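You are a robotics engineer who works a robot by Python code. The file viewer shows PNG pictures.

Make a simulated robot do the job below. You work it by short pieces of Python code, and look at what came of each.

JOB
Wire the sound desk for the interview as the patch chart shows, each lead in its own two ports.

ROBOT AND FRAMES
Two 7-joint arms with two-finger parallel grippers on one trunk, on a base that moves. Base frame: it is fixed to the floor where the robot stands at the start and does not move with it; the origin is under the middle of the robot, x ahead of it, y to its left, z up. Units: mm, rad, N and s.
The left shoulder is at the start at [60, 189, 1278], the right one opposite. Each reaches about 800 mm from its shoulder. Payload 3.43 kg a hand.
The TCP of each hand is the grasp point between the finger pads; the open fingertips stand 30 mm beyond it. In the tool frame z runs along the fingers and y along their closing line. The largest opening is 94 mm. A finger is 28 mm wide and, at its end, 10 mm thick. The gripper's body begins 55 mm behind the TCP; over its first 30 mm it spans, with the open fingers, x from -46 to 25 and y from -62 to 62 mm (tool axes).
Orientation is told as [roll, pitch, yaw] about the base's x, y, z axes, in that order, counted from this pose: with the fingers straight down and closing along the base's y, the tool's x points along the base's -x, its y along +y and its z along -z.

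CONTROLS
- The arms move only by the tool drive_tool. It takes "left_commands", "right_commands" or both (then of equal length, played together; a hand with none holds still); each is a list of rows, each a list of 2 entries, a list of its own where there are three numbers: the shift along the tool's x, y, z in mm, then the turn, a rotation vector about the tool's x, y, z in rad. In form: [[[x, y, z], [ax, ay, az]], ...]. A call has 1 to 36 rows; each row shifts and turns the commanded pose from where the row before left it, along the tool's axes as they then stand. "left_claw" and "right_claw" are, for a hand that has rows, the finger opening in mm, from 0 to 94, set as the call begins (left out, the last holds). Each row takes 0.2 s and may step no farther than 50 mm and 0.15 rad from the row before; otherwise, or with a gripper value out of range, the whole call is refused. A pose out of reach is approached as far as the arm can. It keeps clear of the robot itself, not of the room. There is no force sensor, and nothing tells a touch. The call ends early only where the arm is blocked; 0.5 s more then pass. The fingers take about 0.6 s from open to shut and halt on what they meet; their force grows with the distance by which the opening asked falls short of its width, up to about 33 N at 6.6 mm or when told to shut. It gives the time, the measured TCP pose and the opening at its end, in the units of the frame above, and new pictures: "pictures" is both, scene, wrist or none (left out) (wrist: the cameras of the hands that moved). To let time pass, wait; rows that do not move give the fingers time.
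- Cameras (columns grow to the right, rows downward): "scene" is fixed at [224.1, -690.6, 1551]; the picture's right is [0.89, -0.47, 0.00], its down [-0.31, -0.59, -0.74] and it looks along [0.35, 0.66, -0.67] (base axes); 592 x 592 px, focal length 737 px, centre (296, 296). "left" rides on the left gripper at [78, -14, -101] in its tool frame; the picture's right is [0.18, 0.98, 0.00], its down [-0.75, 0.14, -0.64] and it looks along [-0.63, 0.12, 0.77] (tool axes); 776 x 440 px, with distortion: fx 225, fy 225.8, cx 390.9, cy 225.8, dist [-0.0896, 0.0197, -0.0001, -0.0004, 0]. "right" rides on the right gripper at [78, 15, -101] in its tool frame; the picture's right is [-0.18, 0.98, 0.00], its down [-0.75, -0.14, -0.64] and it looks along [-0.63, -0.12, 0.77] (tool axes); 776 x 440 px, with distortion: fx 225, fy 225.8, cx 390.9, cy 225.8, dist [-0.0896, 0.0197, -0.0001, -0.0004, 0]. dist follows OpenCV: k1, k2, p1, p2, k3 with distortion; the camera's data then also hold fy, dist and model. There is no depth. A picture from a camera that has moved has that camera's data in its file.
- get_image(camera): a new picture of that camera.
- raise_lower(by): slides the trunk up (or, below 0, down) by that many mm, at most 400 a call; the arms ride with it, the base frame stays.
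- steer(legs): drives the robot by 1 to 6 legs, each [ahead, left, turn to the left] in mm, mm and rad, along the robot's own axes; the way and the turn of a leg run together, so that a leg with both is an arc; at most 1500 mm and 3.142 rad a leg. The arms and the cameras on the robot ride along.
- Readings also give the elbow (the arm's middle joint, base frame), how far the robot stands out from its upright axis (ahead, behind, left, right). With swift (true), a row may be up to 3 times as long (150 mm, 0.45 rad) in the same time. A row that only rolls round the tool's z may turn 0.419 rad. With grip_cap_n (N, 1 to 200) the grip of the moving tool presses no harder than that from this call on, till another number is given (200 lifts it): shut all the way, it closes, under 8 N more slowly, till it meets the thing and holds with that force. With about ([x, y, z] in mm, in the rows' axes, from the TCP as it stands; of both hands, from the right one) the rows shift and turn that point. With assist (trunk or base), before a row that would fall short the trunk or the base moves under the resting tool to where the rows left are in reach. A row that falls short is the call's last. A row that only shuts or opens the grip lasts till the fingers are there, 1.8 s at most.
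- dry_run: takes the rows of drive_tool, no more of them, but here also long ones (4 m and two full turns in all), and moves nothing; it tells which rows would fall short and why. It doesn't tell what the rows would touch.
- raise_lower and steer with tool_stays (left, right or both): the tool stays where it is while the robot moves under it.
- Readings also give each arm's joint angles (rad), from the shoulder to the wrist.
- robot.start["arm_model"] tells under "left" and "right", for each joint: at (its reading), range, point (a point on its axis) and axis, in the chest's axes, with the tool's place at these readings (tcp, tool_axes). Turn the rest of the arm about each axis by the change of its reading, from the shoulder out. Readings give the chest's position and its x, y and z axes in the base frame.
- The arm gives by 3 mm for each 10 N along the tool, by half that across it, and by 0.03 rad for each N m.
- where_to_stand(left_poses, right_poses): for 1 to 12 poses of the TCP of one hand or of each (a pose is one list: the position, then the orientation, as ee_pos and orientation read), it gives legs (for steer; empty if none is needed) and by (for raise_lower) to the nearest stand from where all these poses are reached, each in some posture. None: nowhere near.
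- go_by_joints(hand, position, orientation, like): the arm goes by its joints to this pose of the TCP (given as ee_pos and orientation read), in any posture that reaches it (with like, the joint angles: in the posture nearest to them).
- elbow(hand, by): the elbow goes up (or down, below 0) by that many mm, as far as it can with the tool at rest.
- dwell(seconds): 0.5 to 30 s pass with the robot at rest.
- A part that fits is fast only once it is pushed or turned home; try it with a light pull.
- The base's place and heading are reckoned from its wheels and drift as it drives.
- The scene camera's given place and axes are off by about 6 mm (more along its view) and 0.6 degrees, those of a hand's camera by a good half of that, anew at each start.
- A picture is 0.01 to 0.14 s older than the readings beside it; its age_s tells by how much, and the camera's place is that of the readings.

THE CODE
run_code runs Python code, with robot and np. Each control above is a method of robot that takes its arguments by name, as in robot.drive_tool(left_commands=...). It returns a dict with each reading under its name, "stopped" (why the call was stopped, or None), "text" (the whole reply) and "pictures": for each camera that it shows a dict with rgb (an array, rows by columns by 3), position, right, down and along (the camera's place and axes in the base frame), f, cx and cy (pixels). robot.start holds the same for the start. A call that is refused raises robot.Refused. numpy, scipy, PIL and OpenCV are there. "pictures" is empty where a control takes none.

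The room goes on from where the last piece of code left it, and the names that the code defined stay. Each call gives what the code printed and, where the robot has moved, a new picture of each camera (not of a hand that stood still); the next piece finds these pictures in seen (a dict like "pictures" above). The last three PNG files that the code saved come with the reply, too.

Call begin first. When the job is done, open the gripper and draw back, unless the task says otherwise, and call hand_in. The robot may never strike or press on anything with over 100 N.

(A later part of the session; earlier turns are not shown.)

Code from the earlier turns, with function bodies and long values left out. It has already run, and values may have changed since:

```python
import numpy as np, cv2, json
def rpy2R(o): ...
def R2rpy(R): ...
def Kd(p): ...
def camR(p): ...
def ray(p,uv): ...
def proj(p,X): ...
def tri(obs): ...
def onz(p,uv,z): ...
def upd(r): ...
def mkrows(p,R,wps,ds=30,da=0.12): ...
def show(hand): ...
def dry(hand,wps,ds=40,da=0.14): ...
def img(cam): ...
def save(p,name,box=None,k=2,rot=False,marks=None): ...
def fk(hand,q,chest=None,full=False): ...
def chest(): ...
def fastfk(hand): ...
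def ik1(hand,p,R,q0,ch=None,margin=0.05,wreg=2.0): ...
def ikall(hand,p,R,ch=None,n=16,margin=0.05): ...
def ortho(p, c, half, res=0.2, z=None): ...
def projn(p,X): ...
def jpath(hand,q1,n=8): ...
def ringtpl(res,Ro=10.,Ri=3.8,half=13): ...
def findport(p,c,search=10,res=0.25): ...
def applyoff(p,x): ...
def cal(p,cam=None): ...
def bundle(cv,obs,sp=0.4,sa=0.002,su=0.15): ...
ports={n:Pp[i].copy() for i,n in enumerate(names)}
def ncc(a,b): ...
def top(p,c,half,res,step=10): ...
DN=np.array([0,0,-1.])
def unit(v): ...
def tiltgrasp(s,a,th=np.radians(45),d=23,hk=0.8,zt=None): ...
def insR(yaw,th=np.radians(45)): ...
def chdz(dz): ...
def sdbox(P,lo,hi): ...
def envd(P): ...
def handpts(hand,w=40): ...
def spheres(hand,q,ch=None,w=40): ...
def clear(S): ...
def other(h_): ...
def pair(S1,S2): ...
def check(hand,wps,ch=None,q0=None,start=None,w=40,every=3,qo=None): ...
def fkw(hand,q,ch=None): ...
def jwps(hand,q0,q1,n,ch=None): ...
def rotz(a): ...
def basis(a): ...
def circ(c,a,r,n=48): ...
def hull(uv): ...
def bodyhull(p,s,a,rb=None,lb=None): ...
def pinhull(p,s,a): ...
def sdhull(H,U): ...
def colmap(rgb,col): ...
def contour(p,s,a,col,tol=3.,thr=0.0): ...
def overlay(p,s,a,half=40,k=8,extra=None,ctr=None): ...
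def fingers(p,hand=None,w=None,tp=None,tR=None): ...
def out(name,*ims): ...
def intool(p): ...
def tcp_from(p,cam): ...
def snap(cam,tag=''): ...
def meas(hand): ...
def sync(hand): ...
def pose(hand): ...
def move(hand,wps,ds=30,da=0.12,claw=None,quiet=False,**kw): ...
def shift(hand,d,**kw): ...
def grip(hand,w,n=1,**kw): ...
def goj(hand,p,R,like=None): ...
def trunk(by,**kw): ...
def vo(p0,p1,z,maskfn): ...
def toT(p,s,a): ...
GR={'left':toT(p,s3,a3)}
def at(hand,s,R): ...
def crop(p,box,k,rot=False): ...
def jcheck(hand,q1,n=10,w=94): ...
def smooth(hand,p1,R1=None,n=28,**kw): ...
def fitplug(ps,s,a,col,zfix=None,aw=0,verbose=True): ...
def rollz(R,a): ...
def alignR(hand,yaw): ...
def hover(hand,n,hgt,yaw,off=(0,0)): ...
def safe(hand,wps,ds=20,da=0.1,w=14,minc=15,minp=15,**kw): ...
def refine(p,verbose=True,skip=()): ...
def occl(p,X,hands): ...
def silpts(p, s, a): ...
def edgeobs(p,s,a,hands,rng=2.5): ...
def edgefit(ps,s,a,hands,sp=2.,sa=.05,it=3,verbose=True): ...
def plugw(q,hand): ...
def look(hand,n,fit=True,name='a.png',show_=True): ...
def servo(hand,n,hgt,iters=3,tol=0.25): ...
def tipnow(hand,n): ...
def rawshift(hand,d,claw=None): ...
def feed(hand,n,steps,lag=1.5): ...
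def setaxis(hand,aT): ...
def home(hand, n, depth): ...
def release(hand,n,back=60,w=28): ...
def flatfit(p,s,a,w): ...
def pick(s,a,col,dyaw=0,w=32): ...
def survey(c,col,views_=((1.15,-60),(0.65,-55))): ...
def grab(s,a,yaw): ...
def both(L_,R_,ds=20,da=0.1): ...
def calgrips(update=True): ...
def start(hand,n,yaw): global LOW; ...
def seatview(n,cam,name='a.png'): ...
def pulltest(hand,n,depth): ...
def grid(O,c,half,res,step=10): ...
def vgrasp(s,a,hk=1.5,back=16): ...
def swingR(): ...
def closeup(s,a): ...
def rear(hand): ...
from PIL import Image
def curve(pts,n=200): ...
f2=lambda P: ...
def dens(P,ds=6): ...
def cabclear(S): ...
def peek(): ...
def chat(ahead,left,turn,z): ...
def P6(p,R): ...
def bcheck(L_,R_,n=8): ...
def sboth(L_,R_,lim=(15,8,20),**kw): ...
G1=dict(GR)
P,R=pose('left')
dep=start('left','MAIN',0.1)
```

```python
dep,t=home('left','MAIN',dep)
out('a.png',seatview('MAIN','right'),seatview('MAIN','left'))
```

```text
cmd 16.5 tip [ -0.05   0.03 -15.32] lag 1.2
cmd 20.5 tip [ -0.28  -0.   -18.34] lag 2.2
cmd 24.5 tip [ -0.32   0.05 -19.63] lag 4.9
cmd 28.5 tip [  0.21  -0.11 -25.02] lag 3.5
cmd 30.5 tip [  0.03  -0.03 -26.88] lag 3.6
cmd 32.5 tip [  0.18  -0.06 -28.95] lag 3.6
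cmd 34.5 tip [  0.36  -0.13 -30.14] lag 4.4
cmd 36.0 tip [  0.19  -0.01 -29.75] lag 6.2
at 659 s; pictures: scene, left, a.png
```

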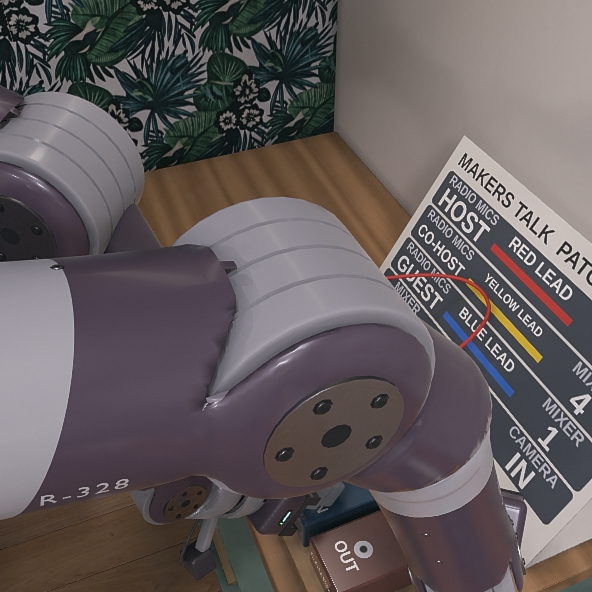

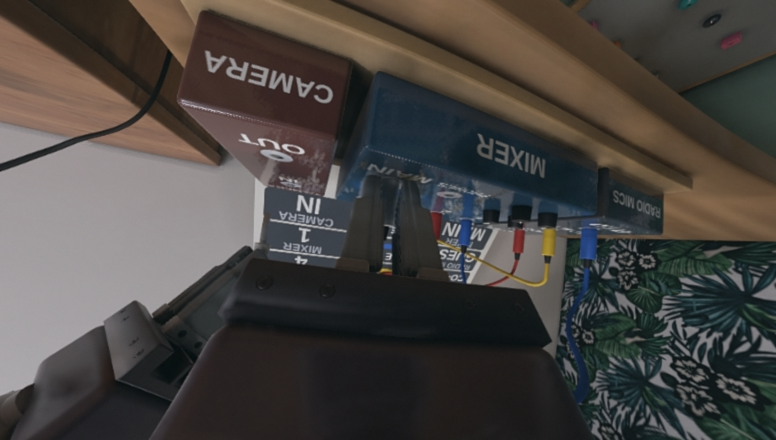

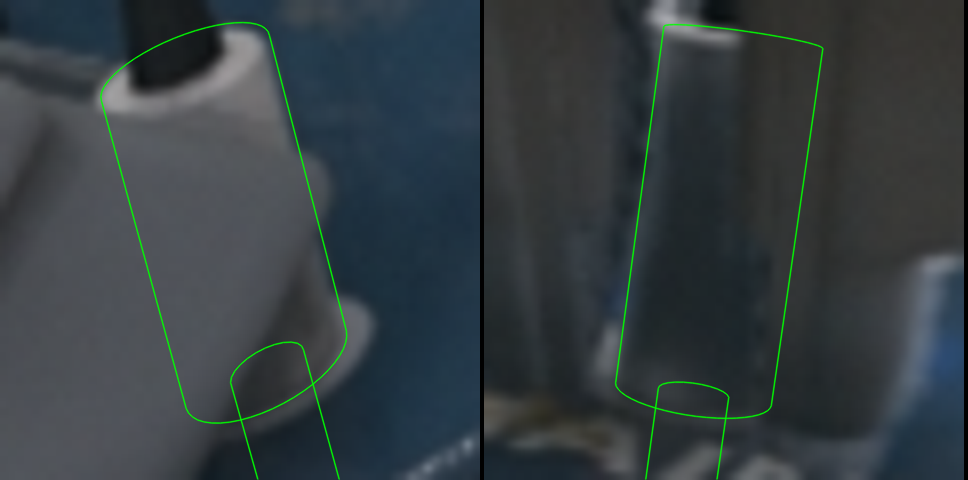

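```python
pulltest('left','MAIN',dep)
```

```text
unloaded [  0.4   -0.05 -30.17] pulled [  0.2   -0.   -30.07] pressed [  0.45  -0.04 -30.17] rest [  0.46  -0.04 -30.12]
at 661 s; pictures: scene, p.png
```

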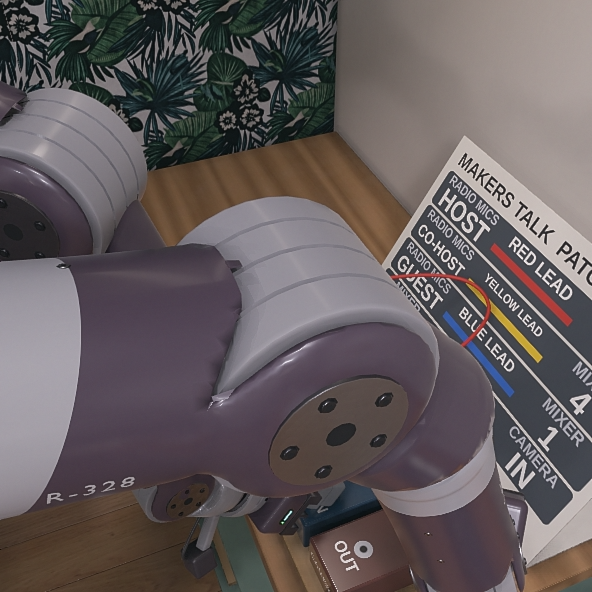

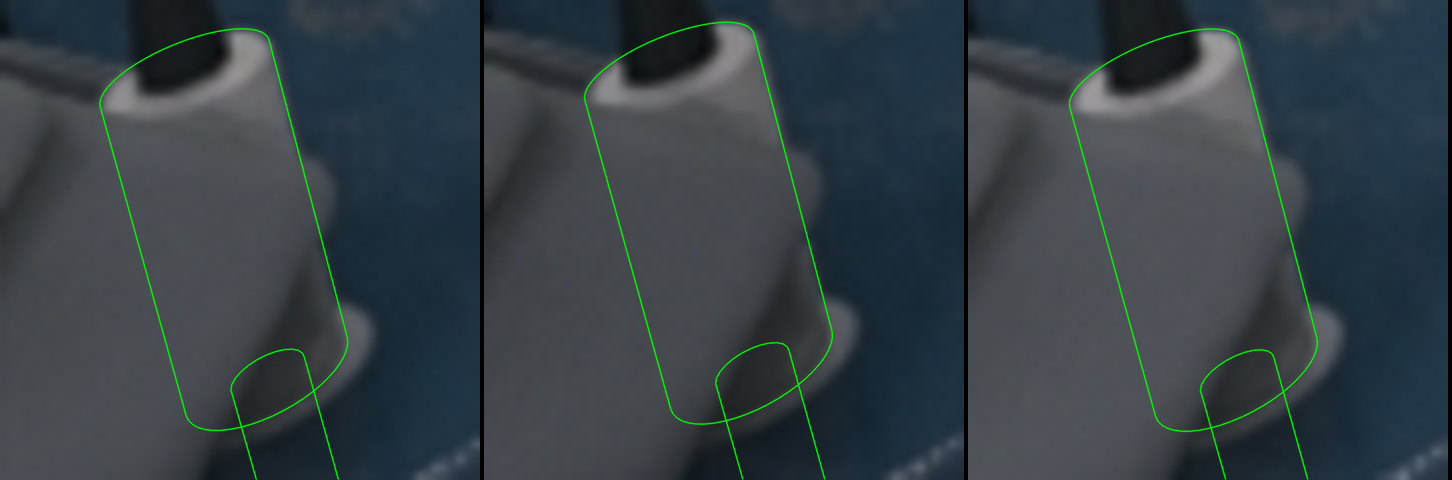

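```python
release('left','MAIN',back=50,w=26)
P,R=pose('left');safe('left',(P+[-5,-30,5],R),ds=12,w=26)
ims=[];peek();Image.fromarray(np.vstack(ims)).save('b.png')
```

```text
left width 26.7 None
left at [ 402.  -316.9  927.4] err [ 0.6  0.9 -1. ] [-0. -0. -1.] w 26.7 q [-0.709, 0.918, 0.784, 1.494, 0.867, -0.827, 0.059]
left ['OUT', 'IN', 'PH'] [-0.2 -0.3 -0.   0.4  0.8 -1.1] rms 0.03
right ['3', 'IN'] [-0.7  0.  -0.2  0.3  0.1 -0.6] rms 0.03
left clear ('box', 42, 6) other 45 | every row is in reach
left at [ 397.  -347.1  932. ] err [ 0.5  0.6 -1.4] [ 1. -1.  1.] w 26.7 q [-0.785, 0.939, 0.728, 1.473, 0.99, -0.791, -0.005]
rear dist 137.0
at 664 s; pictures: scene, left, a.png, b.png
```

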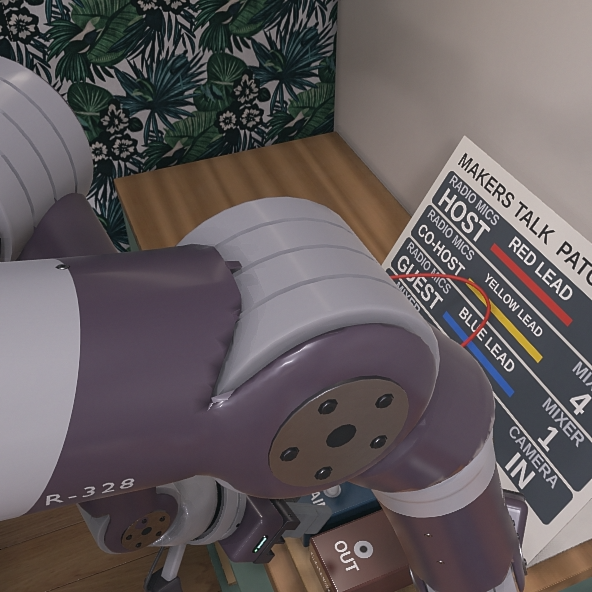

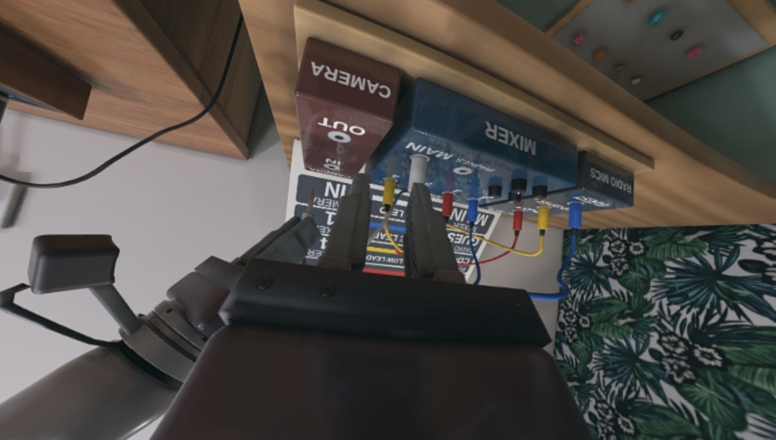

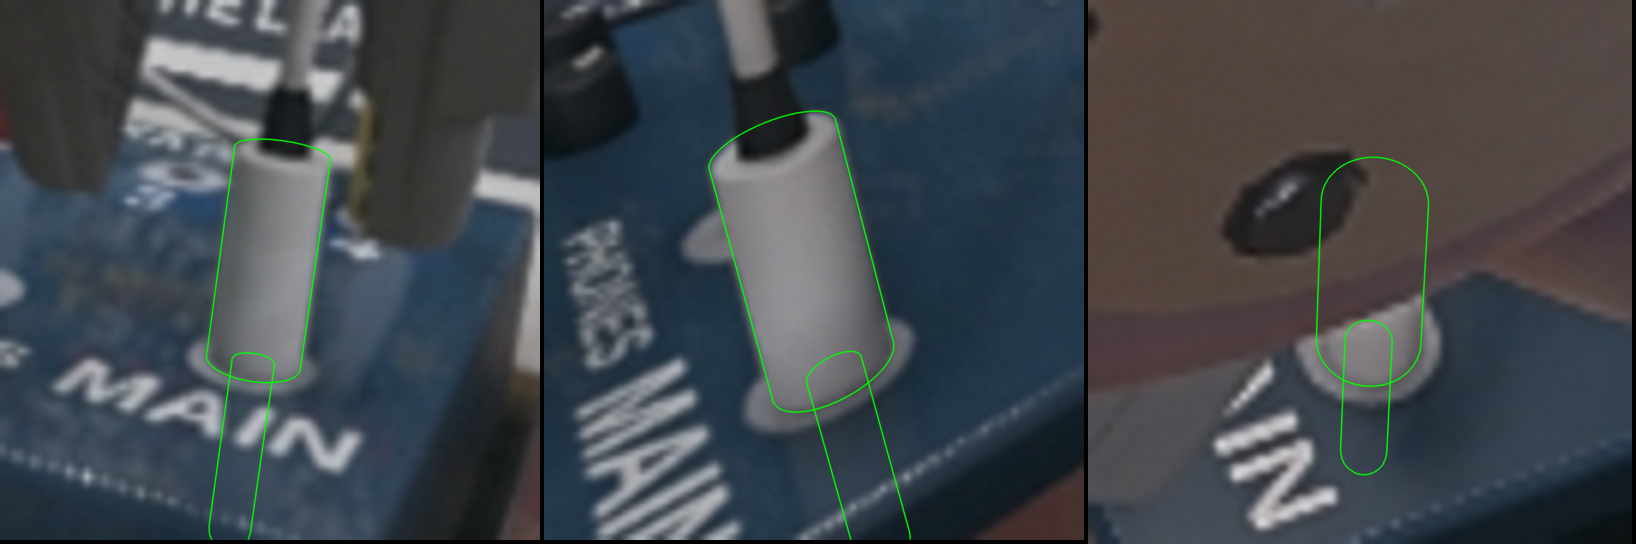

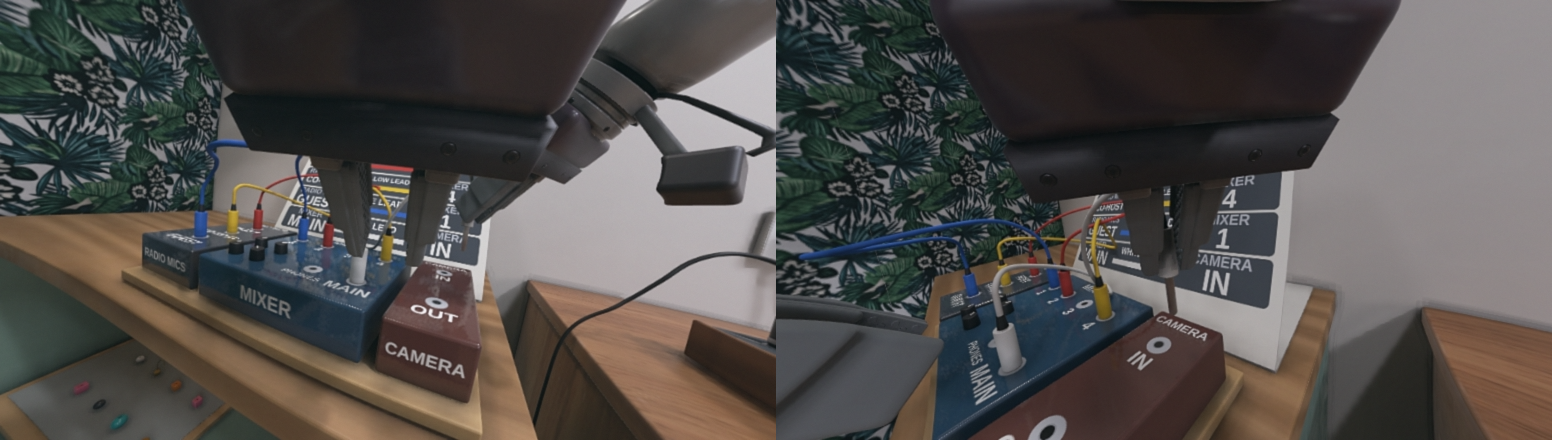

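```python
P,R=pose('left');safe('left',(P+[0,12,45],R),ds=12,w=26)
dep=start('right','IN',0.85)
```

```text
left clear ('box', 60, 6) other 46 | every row is in reach
left at [ 396.8 -334.1  978.1] err [ 0.3  1.6 -0.3] [-1.  1. -2.] w 26.7 q [-0.759, 0.763, 0.747, 1.62, 0.965, -0.784, -0.012]
right clear ('box', 44, 9) other 49 | every row is in reach
right at [ 529.4 -408.4  930.1] err [ 0.7 -0.7 -2.9] [0. 3. 2.] w 12.7 q [-0.037, 1.147, 0.499, 1.164, -1.267, -0.618, 0.461]
err [-1.55  1.12 -3.  ] tilt [-0. -0. -0.]
err [-0.23 -0.53 -0.19] tilt [0.   0.01 0.  ]
err [ 0.43  0.34 -0.16] tilt [-0. -0. -0.]
before [-0.23  0.59  2.04]
cmd 1.0 tip [-0.09 -0.51 -0.82] lag 0.1
cmd 4.0 tip [ 0.16  0.06 -3.44] lag 0.5
cmd 8.0 tip [ 0.06  0.33 -7.55] lag 0.4
cmd 13.0 tip [ -0.21  -0.1  -11.38] lag 1.6
tip-port (own camera) [ -0.2   -0.09 -11.38] axis [ 0. -0. -1.]
at 670 s; pictures: scene, right, left, a.png
```

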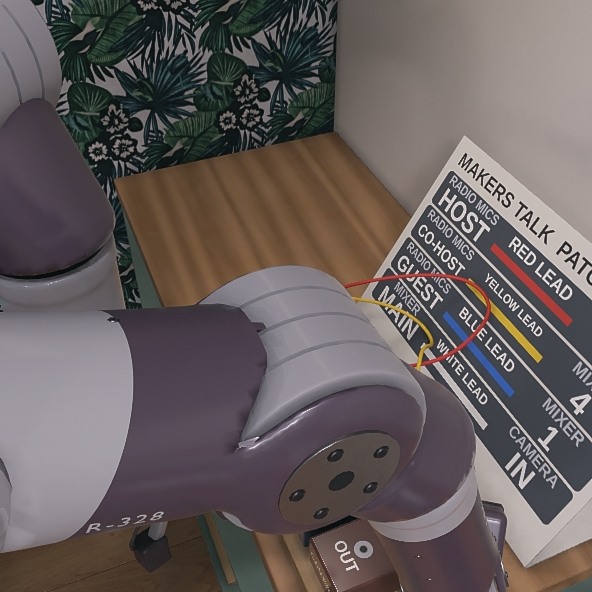

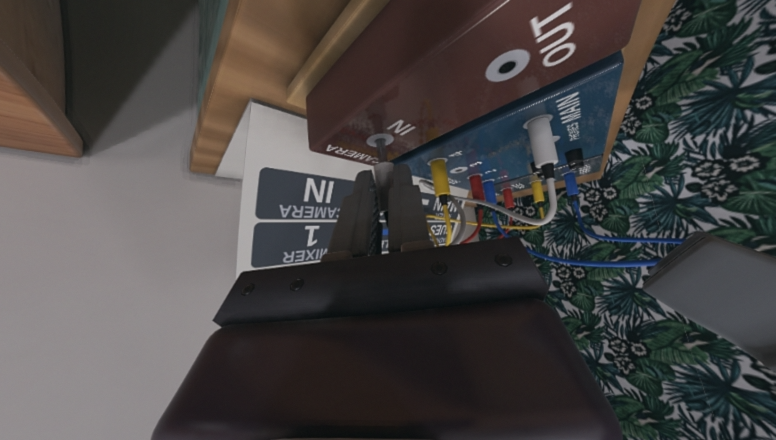

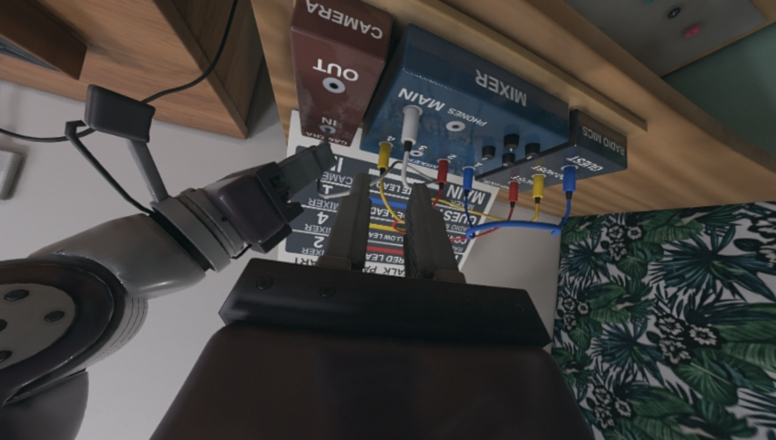

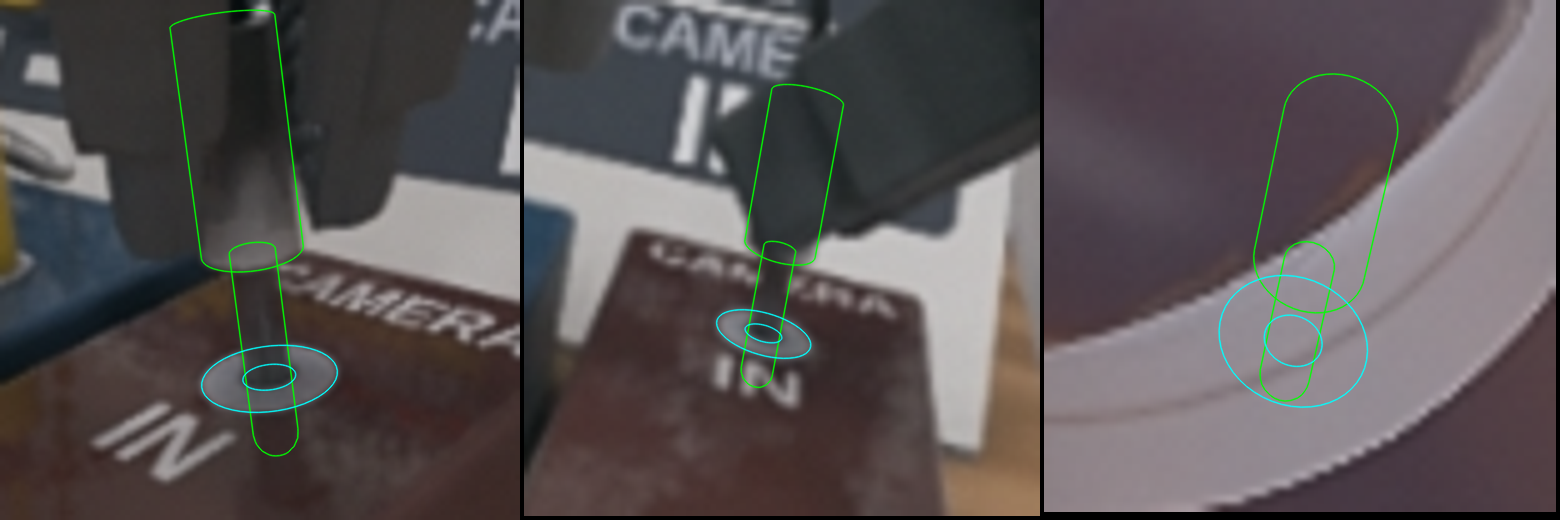

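```python
dep,t=home('right','IN',dep)
out('a.png',seatview('IN','right'),seatview('IN','left'))
```

```text
cmd 17.0 tip [ -0.19  -0.08 -15.28] lag 1.7
cmd 21.0 tip [ -0.14   0.18 -18.27] lag 2.7
cmd 25.0 tip [  0.01   0.5  -20.19] lag 4.8
cmd 29.0 tip [  0.05   0.53 -26.13] lag 2.8
cmd 31.0 tip [  0.     0.15 -27.74] lag 3.2
cmd 33.0 tip [  0.11   0.43 -29.39] lag 3.6
cmd 35.0 tip [ -0.11  -0.57 -29.88] lag 5.1
cmd 36.0 tip [ -0.09  -0.58 -29.85] lag 6.2
at 674 s; pictures: scene, right, a.png
```

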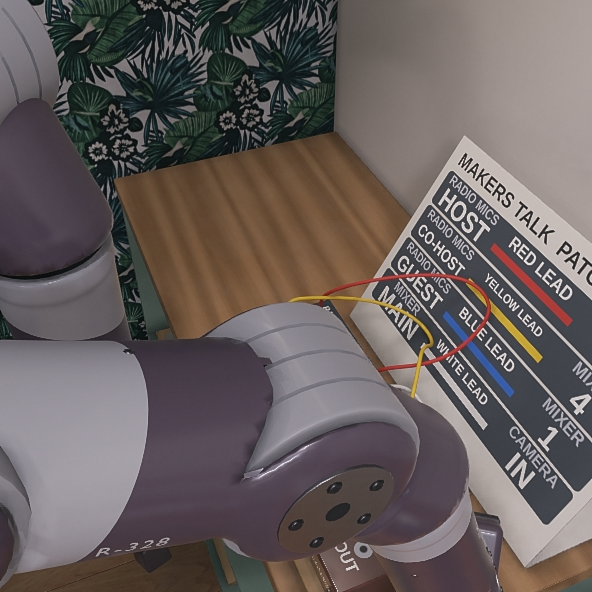

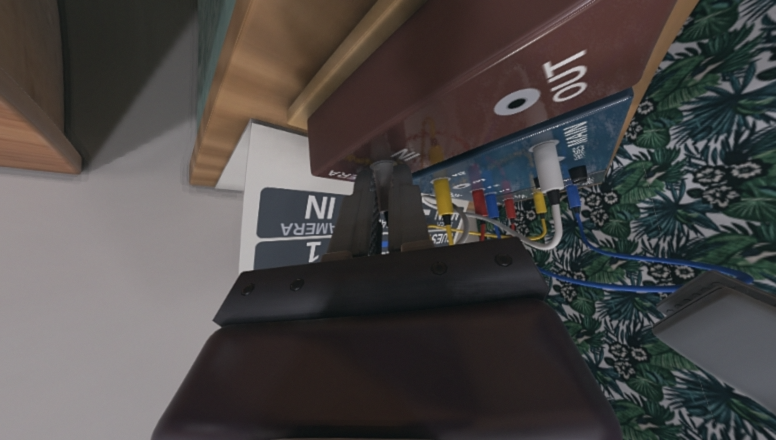

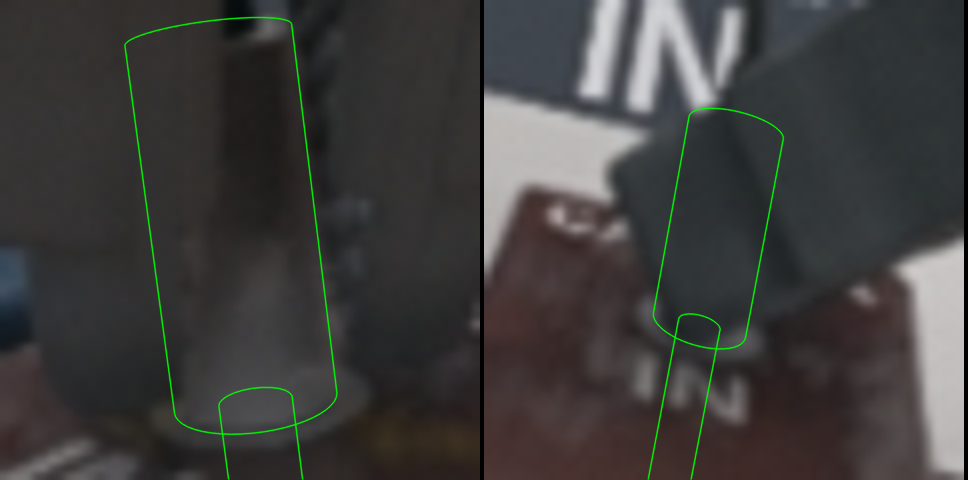

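```python
pulltest('right','IN',dep)
t=tipnow('right','IN')[0]
if t[2]<-29.2: release('right','IN',back=60,w=28)
```

```text
unloaded [ -0.12  -0.38 -30.03] pulled [ -0.07  -0.11 -30.19] pressed [  0.14  -0.05 -30.07] rest [ -0.23  -0.75 -29.91]
right width 27.8 None
right at [ 501.4 -438.3  939.6] err [0.3 1.8 2.6] [-0. -1. -1.] w 27.8 q [0.044, 1.049, 0.576, 1.26, -1.251, -0.665, 0.344]
right ['3', 'OUT'] [-0.9 -1.5 -0.8 -0.4  2.1 -0.6] rms 0.08
left ['OUT', 'PH'] [ 0.2 -0.1  0.1  0.1  0.3 -0.1] rms 0.01
at 679 s; pictures: scene, right, p.png, a.png
```

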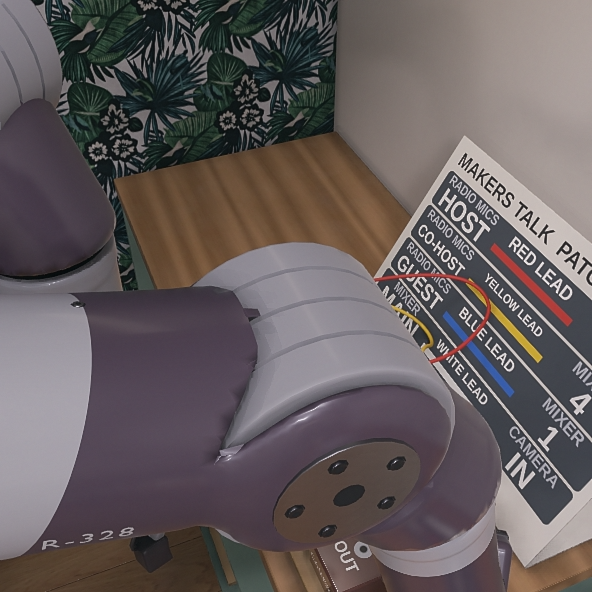

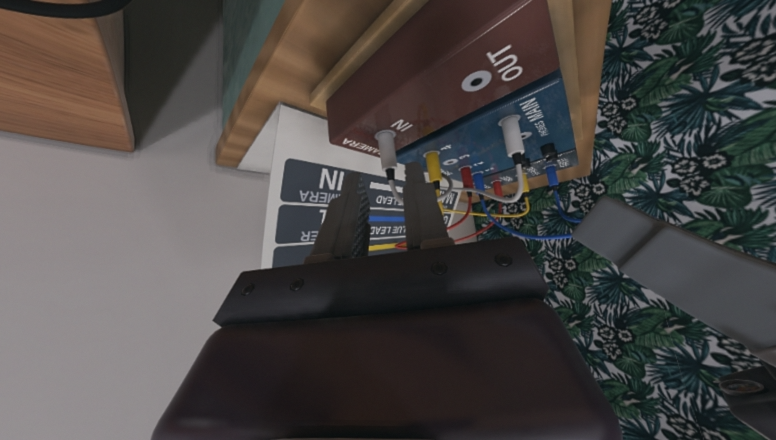

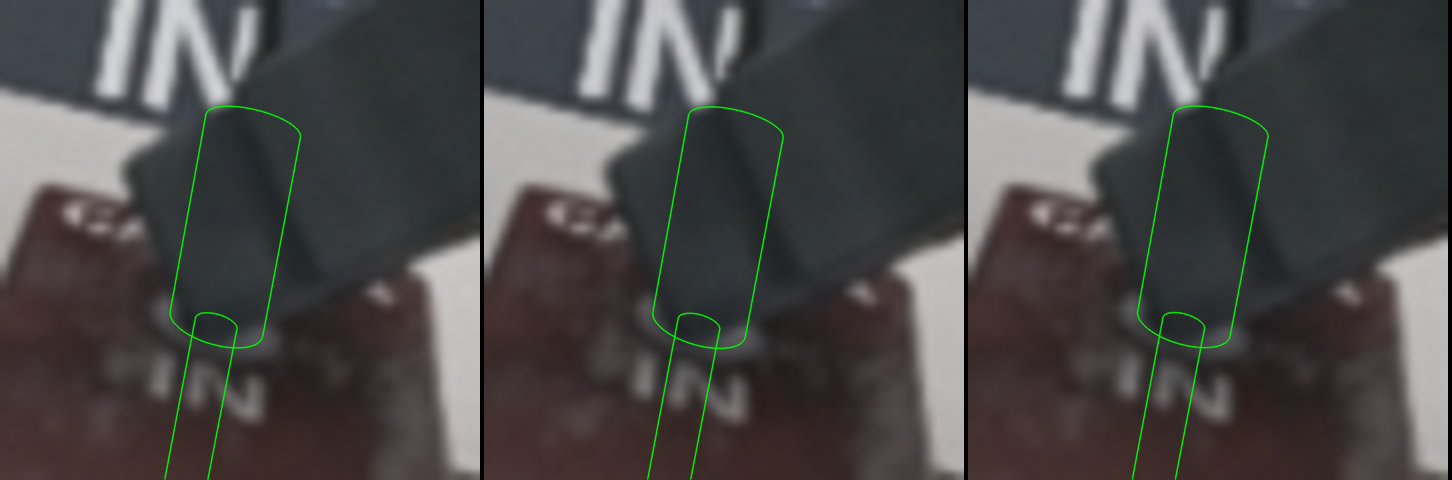

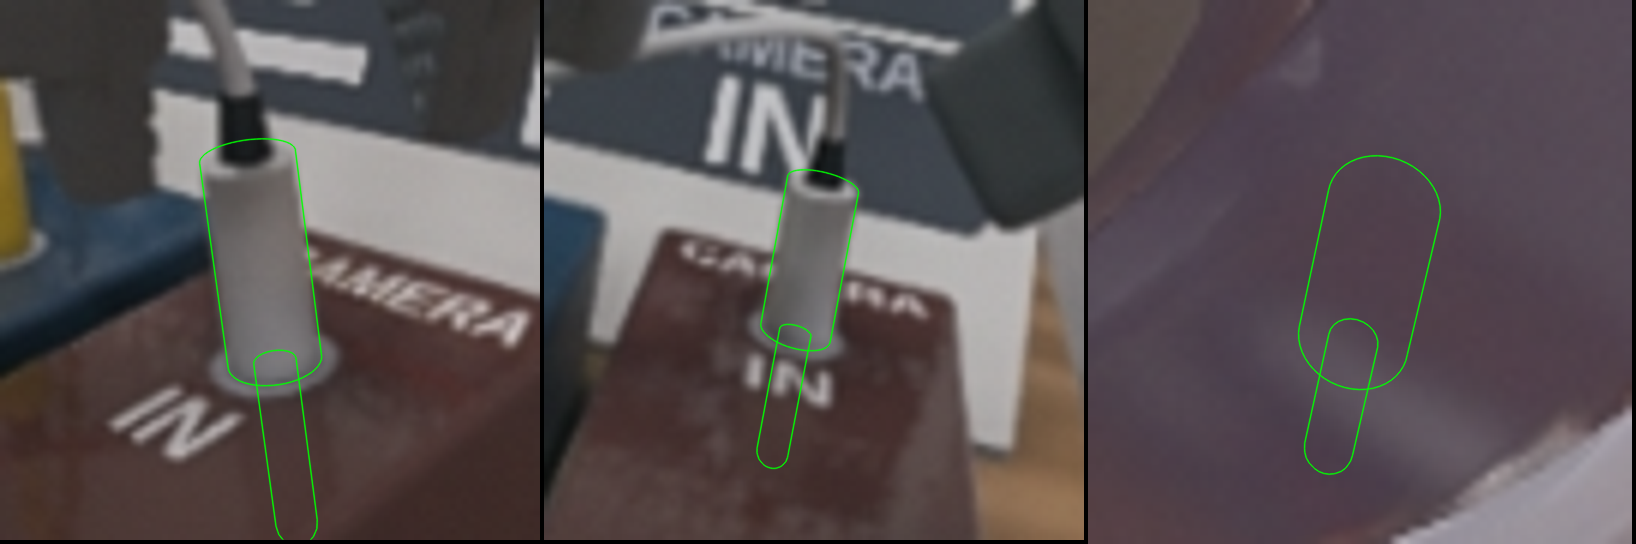

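```python
safe('right',[(np.array([470,-480,975.]),insR(.85)),(np.array([440,-540,1010.]),insR(.7))],w=28,ds=15)
safe('left',(np.array([385,-345,965.]),insR(.15)),w=28,ds=12)
def audit(cam,name):
    q=refine(snap(cam));ims=[]
    for n in('HOST','2','COHOST','4','GUEST','1','MAIN','IN'):
        c=ports[n]+[0,0,15];im=overlay(q,ports[n],DN,24,8,ctr=c)
        im=np.ascontiguousarray(im if cam=='scene' else im[::-1,::-1])[:384,:384].copy();cv2.putText(im,n,(5,25),0,.8,(255,255,0),2);ims.append(im)
    Image.fromarray(np.vstack([np.hstack(ims[:4]),np.hstack(ims[4:])])).save(name)
audit('left','a.png');audit('right','b.png')
```

```text
right clear ('box', 58, 9) other 65 | every row is in reach
right at [ 438.5 -539.1 1011.3] err [-1.5  0.9  1.3] [ 1.  1. -0.] w 27.8 q [0.323, 0.672, 0.712, 1.573, -1.304, -0.719, 0.251]
left clear ('box', 76, 6) other 88 | every row is in reach
left at [ 384.7 -344.8  964.7] err [-0.3  0.2 -0.3] [ 5. -4. -6.] w 26.7 q [-0.819, 0.805, 0.723, 1.597, 1.077, -0.782, -0.026]
left ['OUT', 'PH'] [-0.1  0.3  0.4 -0.5 -0.2 -0.3] rms 0.01
right ['3', 'OUT'] [-0.9 -0.8 -0.2  0.8  1.  -1.1] rms 0.11
at 682 s; pictures: scene, right, left, a.png, b.png
```

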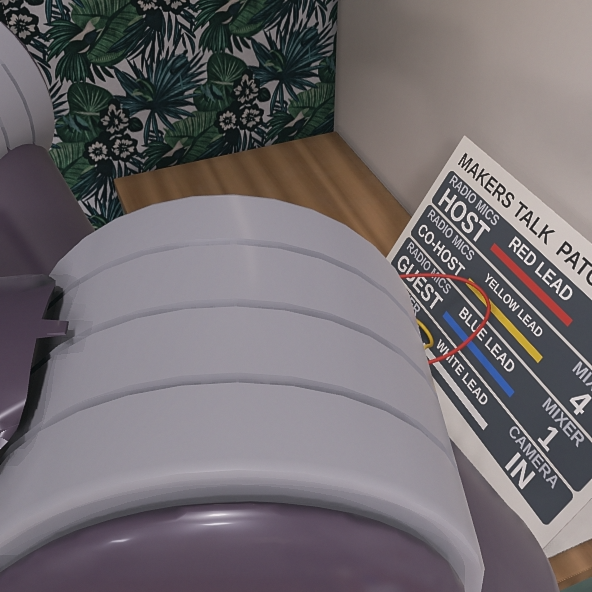

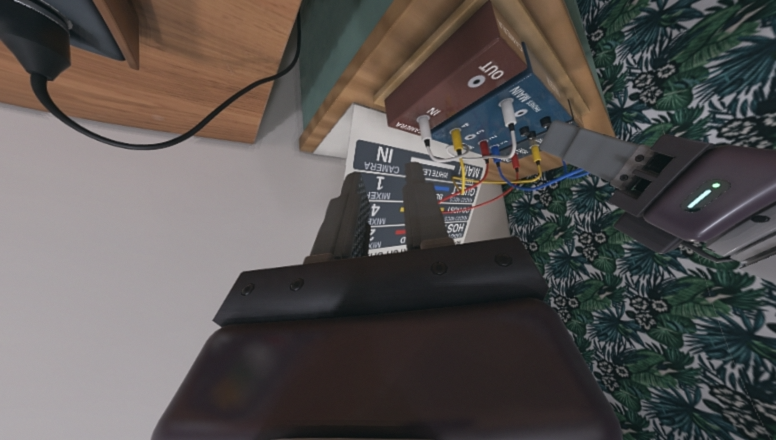

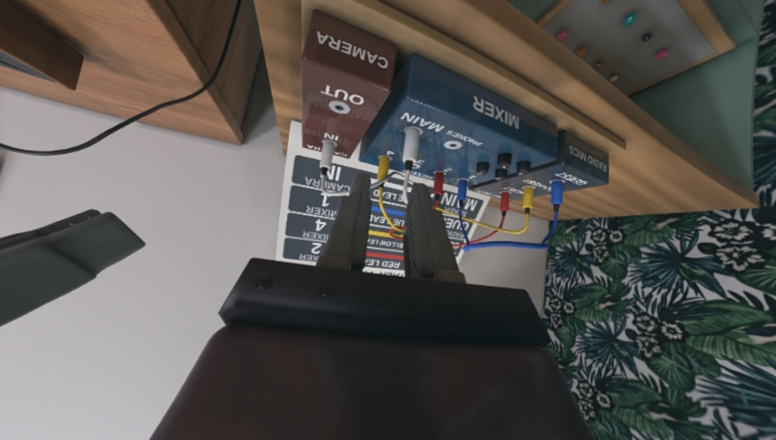

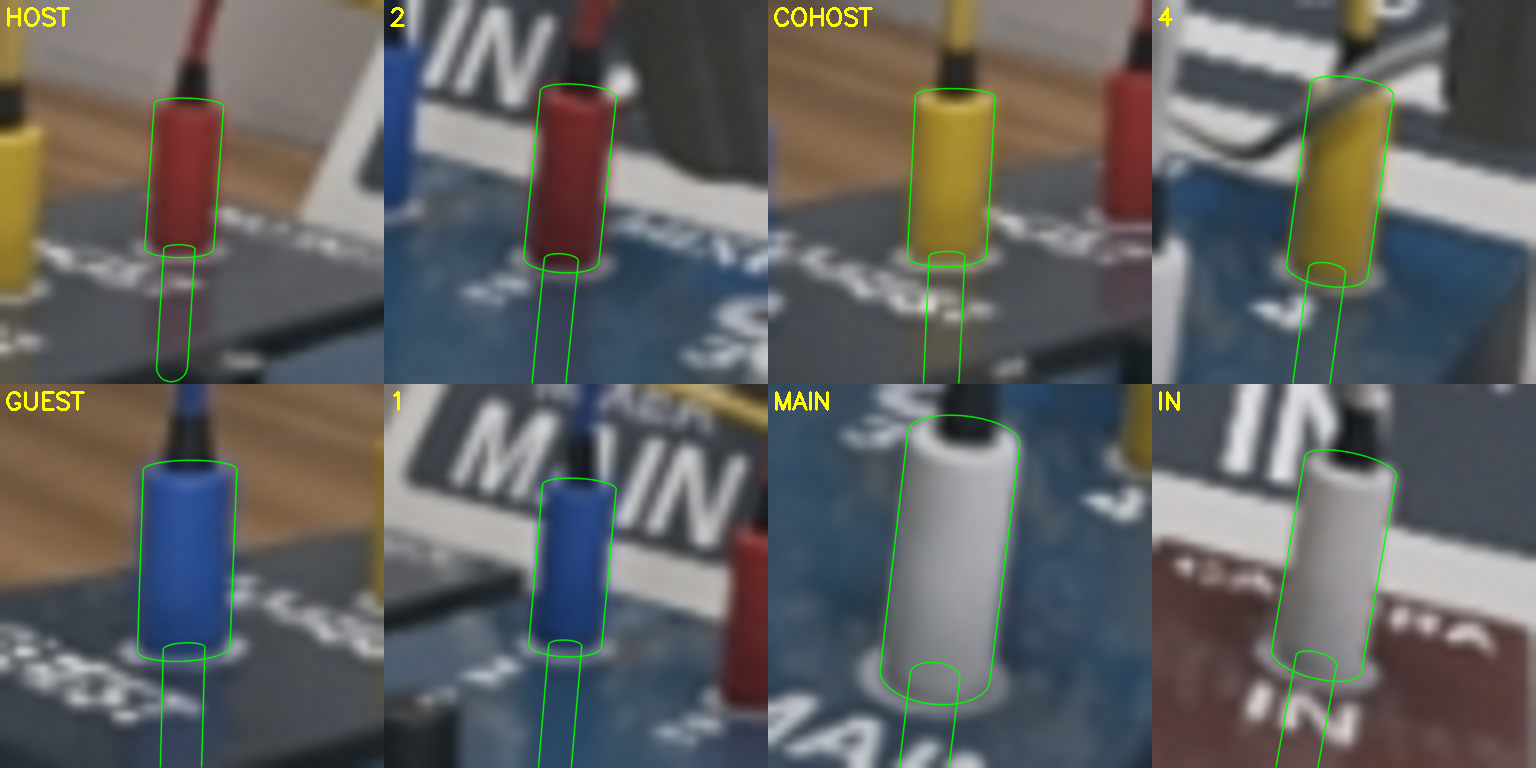

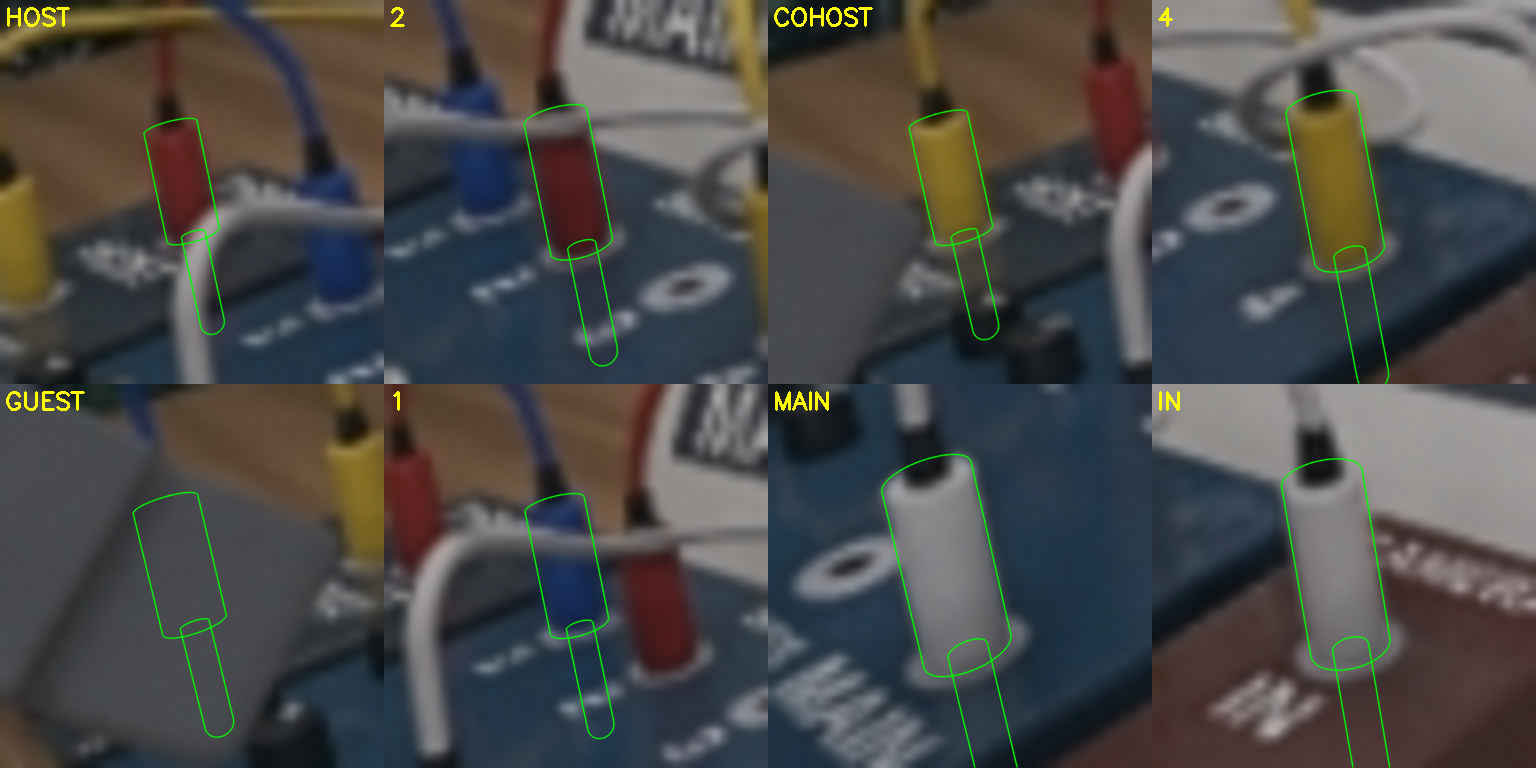

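```python
ok=sboth((np.array([385,-345,1170.]),insR(.1)),(np.array([420,-560,1170.]),insR(.55)),ds=20)
if ok: ok=sboth((np.array([440,-150,1190.]),insR(-.25)),(np.array([420,-500,1190.]),insR(.15)))
if ok:
    grip('left',80);grip('right',80)
    r=upd(robot.steer(legs=[[0,290,0]]));sync('left');sync('right');print(r['text'])
    upd(robot.dwell(seconds=10))
    sc=snap('scene');Image.fromarray(sc['rgb'][230:592,170:592]).resize((1266,1086),Image.LANCZOS).save('b.png')
    Image.fromarray(np.hstack([robot.start['pictures']['scene']['rgb'],sc['rgb']])).save('a.png')
```

```text
env,cab,pair [102, 60, 90] {'left': array([-0.8 ,  0.28,  0.41,  2.05,  1.44, -0.64, -0.57]), 'right': array([ 0.37,  0.24,  0.5 ,  1.96, -1.51, -0.64,  0.65])}
left err [0.2 1.2 0.6] [-0.799, 0.272, 0.414, 2.054, 1.431, -0.637, -0.572]
right err [-2.2  1.7  0.8] [0.37, 0.234, 0.496, 1.97, -1.511, -0.641, 0.646]
env,cab,pair [276, 175, 148] {'left': array([ 0.11, -0.  ,  0.58,  2.16, -0.48, -0.41,  0.26]), 'right': array([ 0.01, -0.11,  0.79,  1.97, -0.6 , -0.33,  0.39])}
left err [-0.2  0.7 -0.9] [0.108, -0.023, 0.614, 2.155, -0.478, -0.415, 0.253]
right err [-1.6  1.   1.6] [0.012, -0.12, 0.792, 1.984, -0.574, -0.333, 0.365]
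left width 80.2 None
right width 79.8 None
time_s: 692.0
left_ee_pos: [468.0, 134.2, 1189.5]
left_orientation: [0.001, -0.785, -0.254]
left_width: 80.2
left_joint angles: [0.108, -0.024, 0.613, 2.155, -0.478, -0.414, 0.257]
left_elbow: [193.1, 175.8, 1571.2]
right_ee_pos: [447.7, -215.7, 1190.9]
right_orientation: [-0.001, -0.783, 0.148]
right_width: 79.8
right_joint angles: [0.01, -0.119, 0.789, 1.984, -0.576, -0.33, 0.367]
right_elbow: [146.2, -216.0, 1559.4]
trunk travel left (down, up): [-872.0, 118.0]
robot x, y, heading: [-3.5, -11.9, -0.096]
stands out: [507.0, 243.0, 262.0, 258.0]
chest position: [0.0, -13.5, 1299.0]
chest axes: [[0.9952, -0.0979, -0.001], [0.0979, 0.9952, 0.0023], [0.0008, -0.0024, 1.0]]
at 702 s; pictures: scene, right, left, b.png, a.png
```

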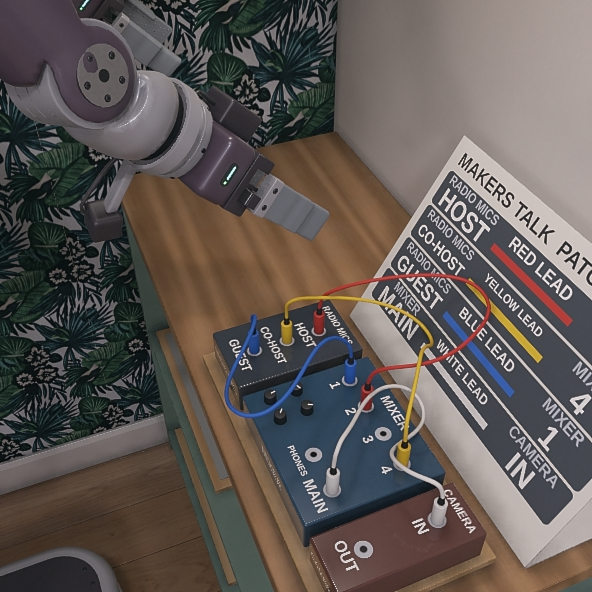

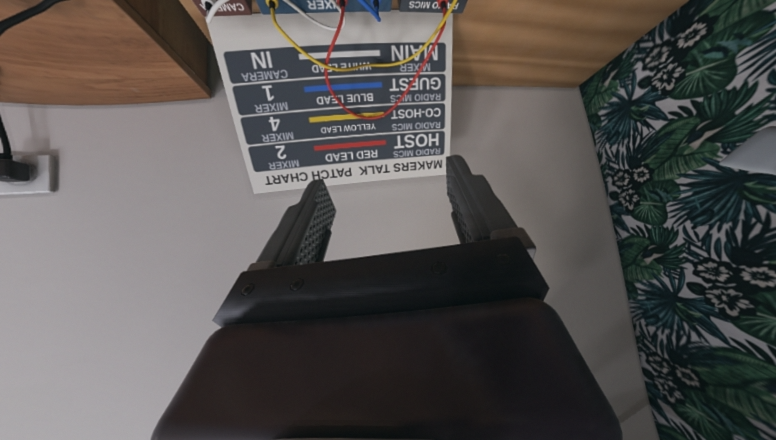

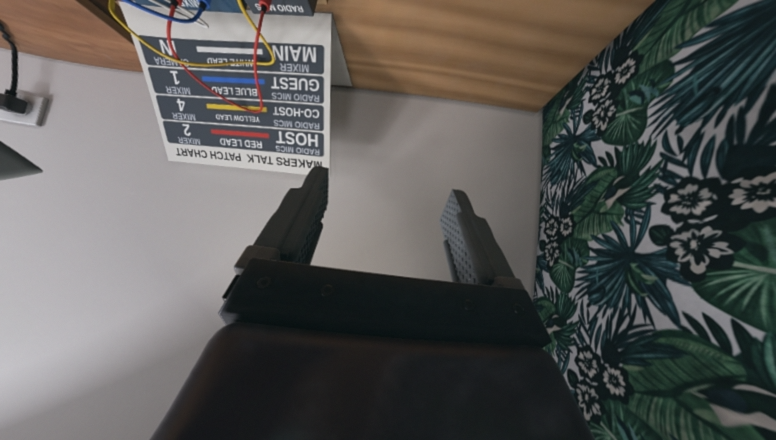

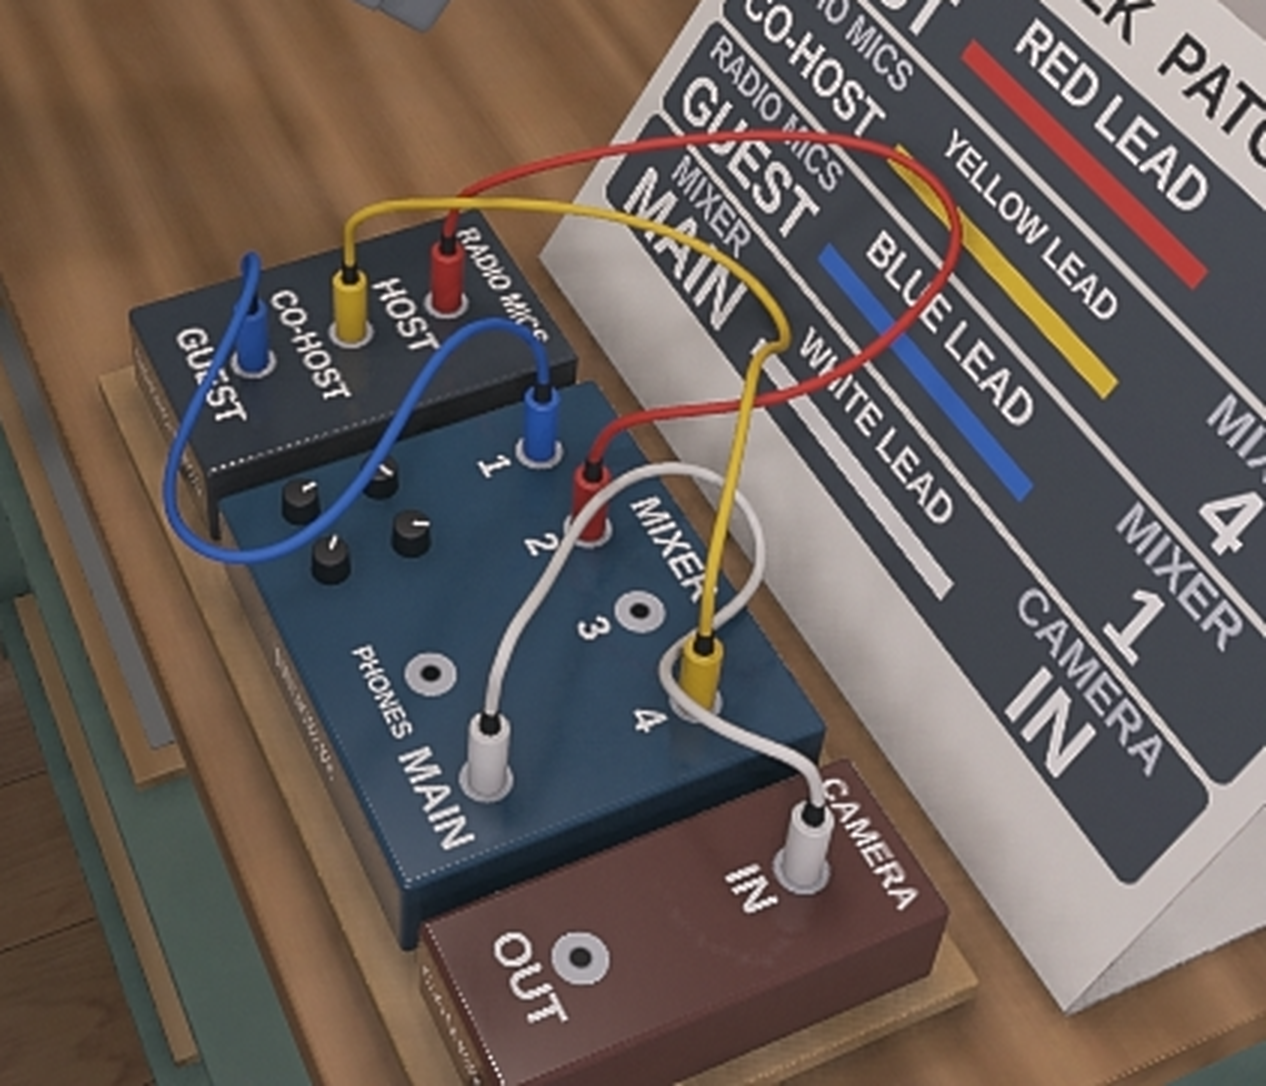

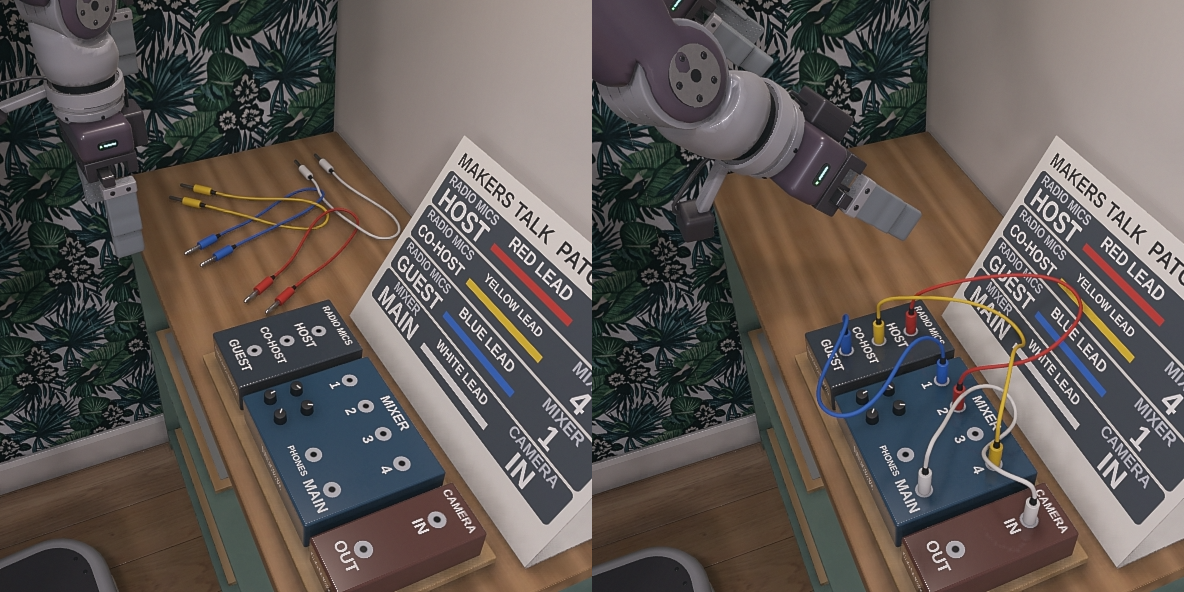

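Request:
hand_in()

```text
Handed in.
```

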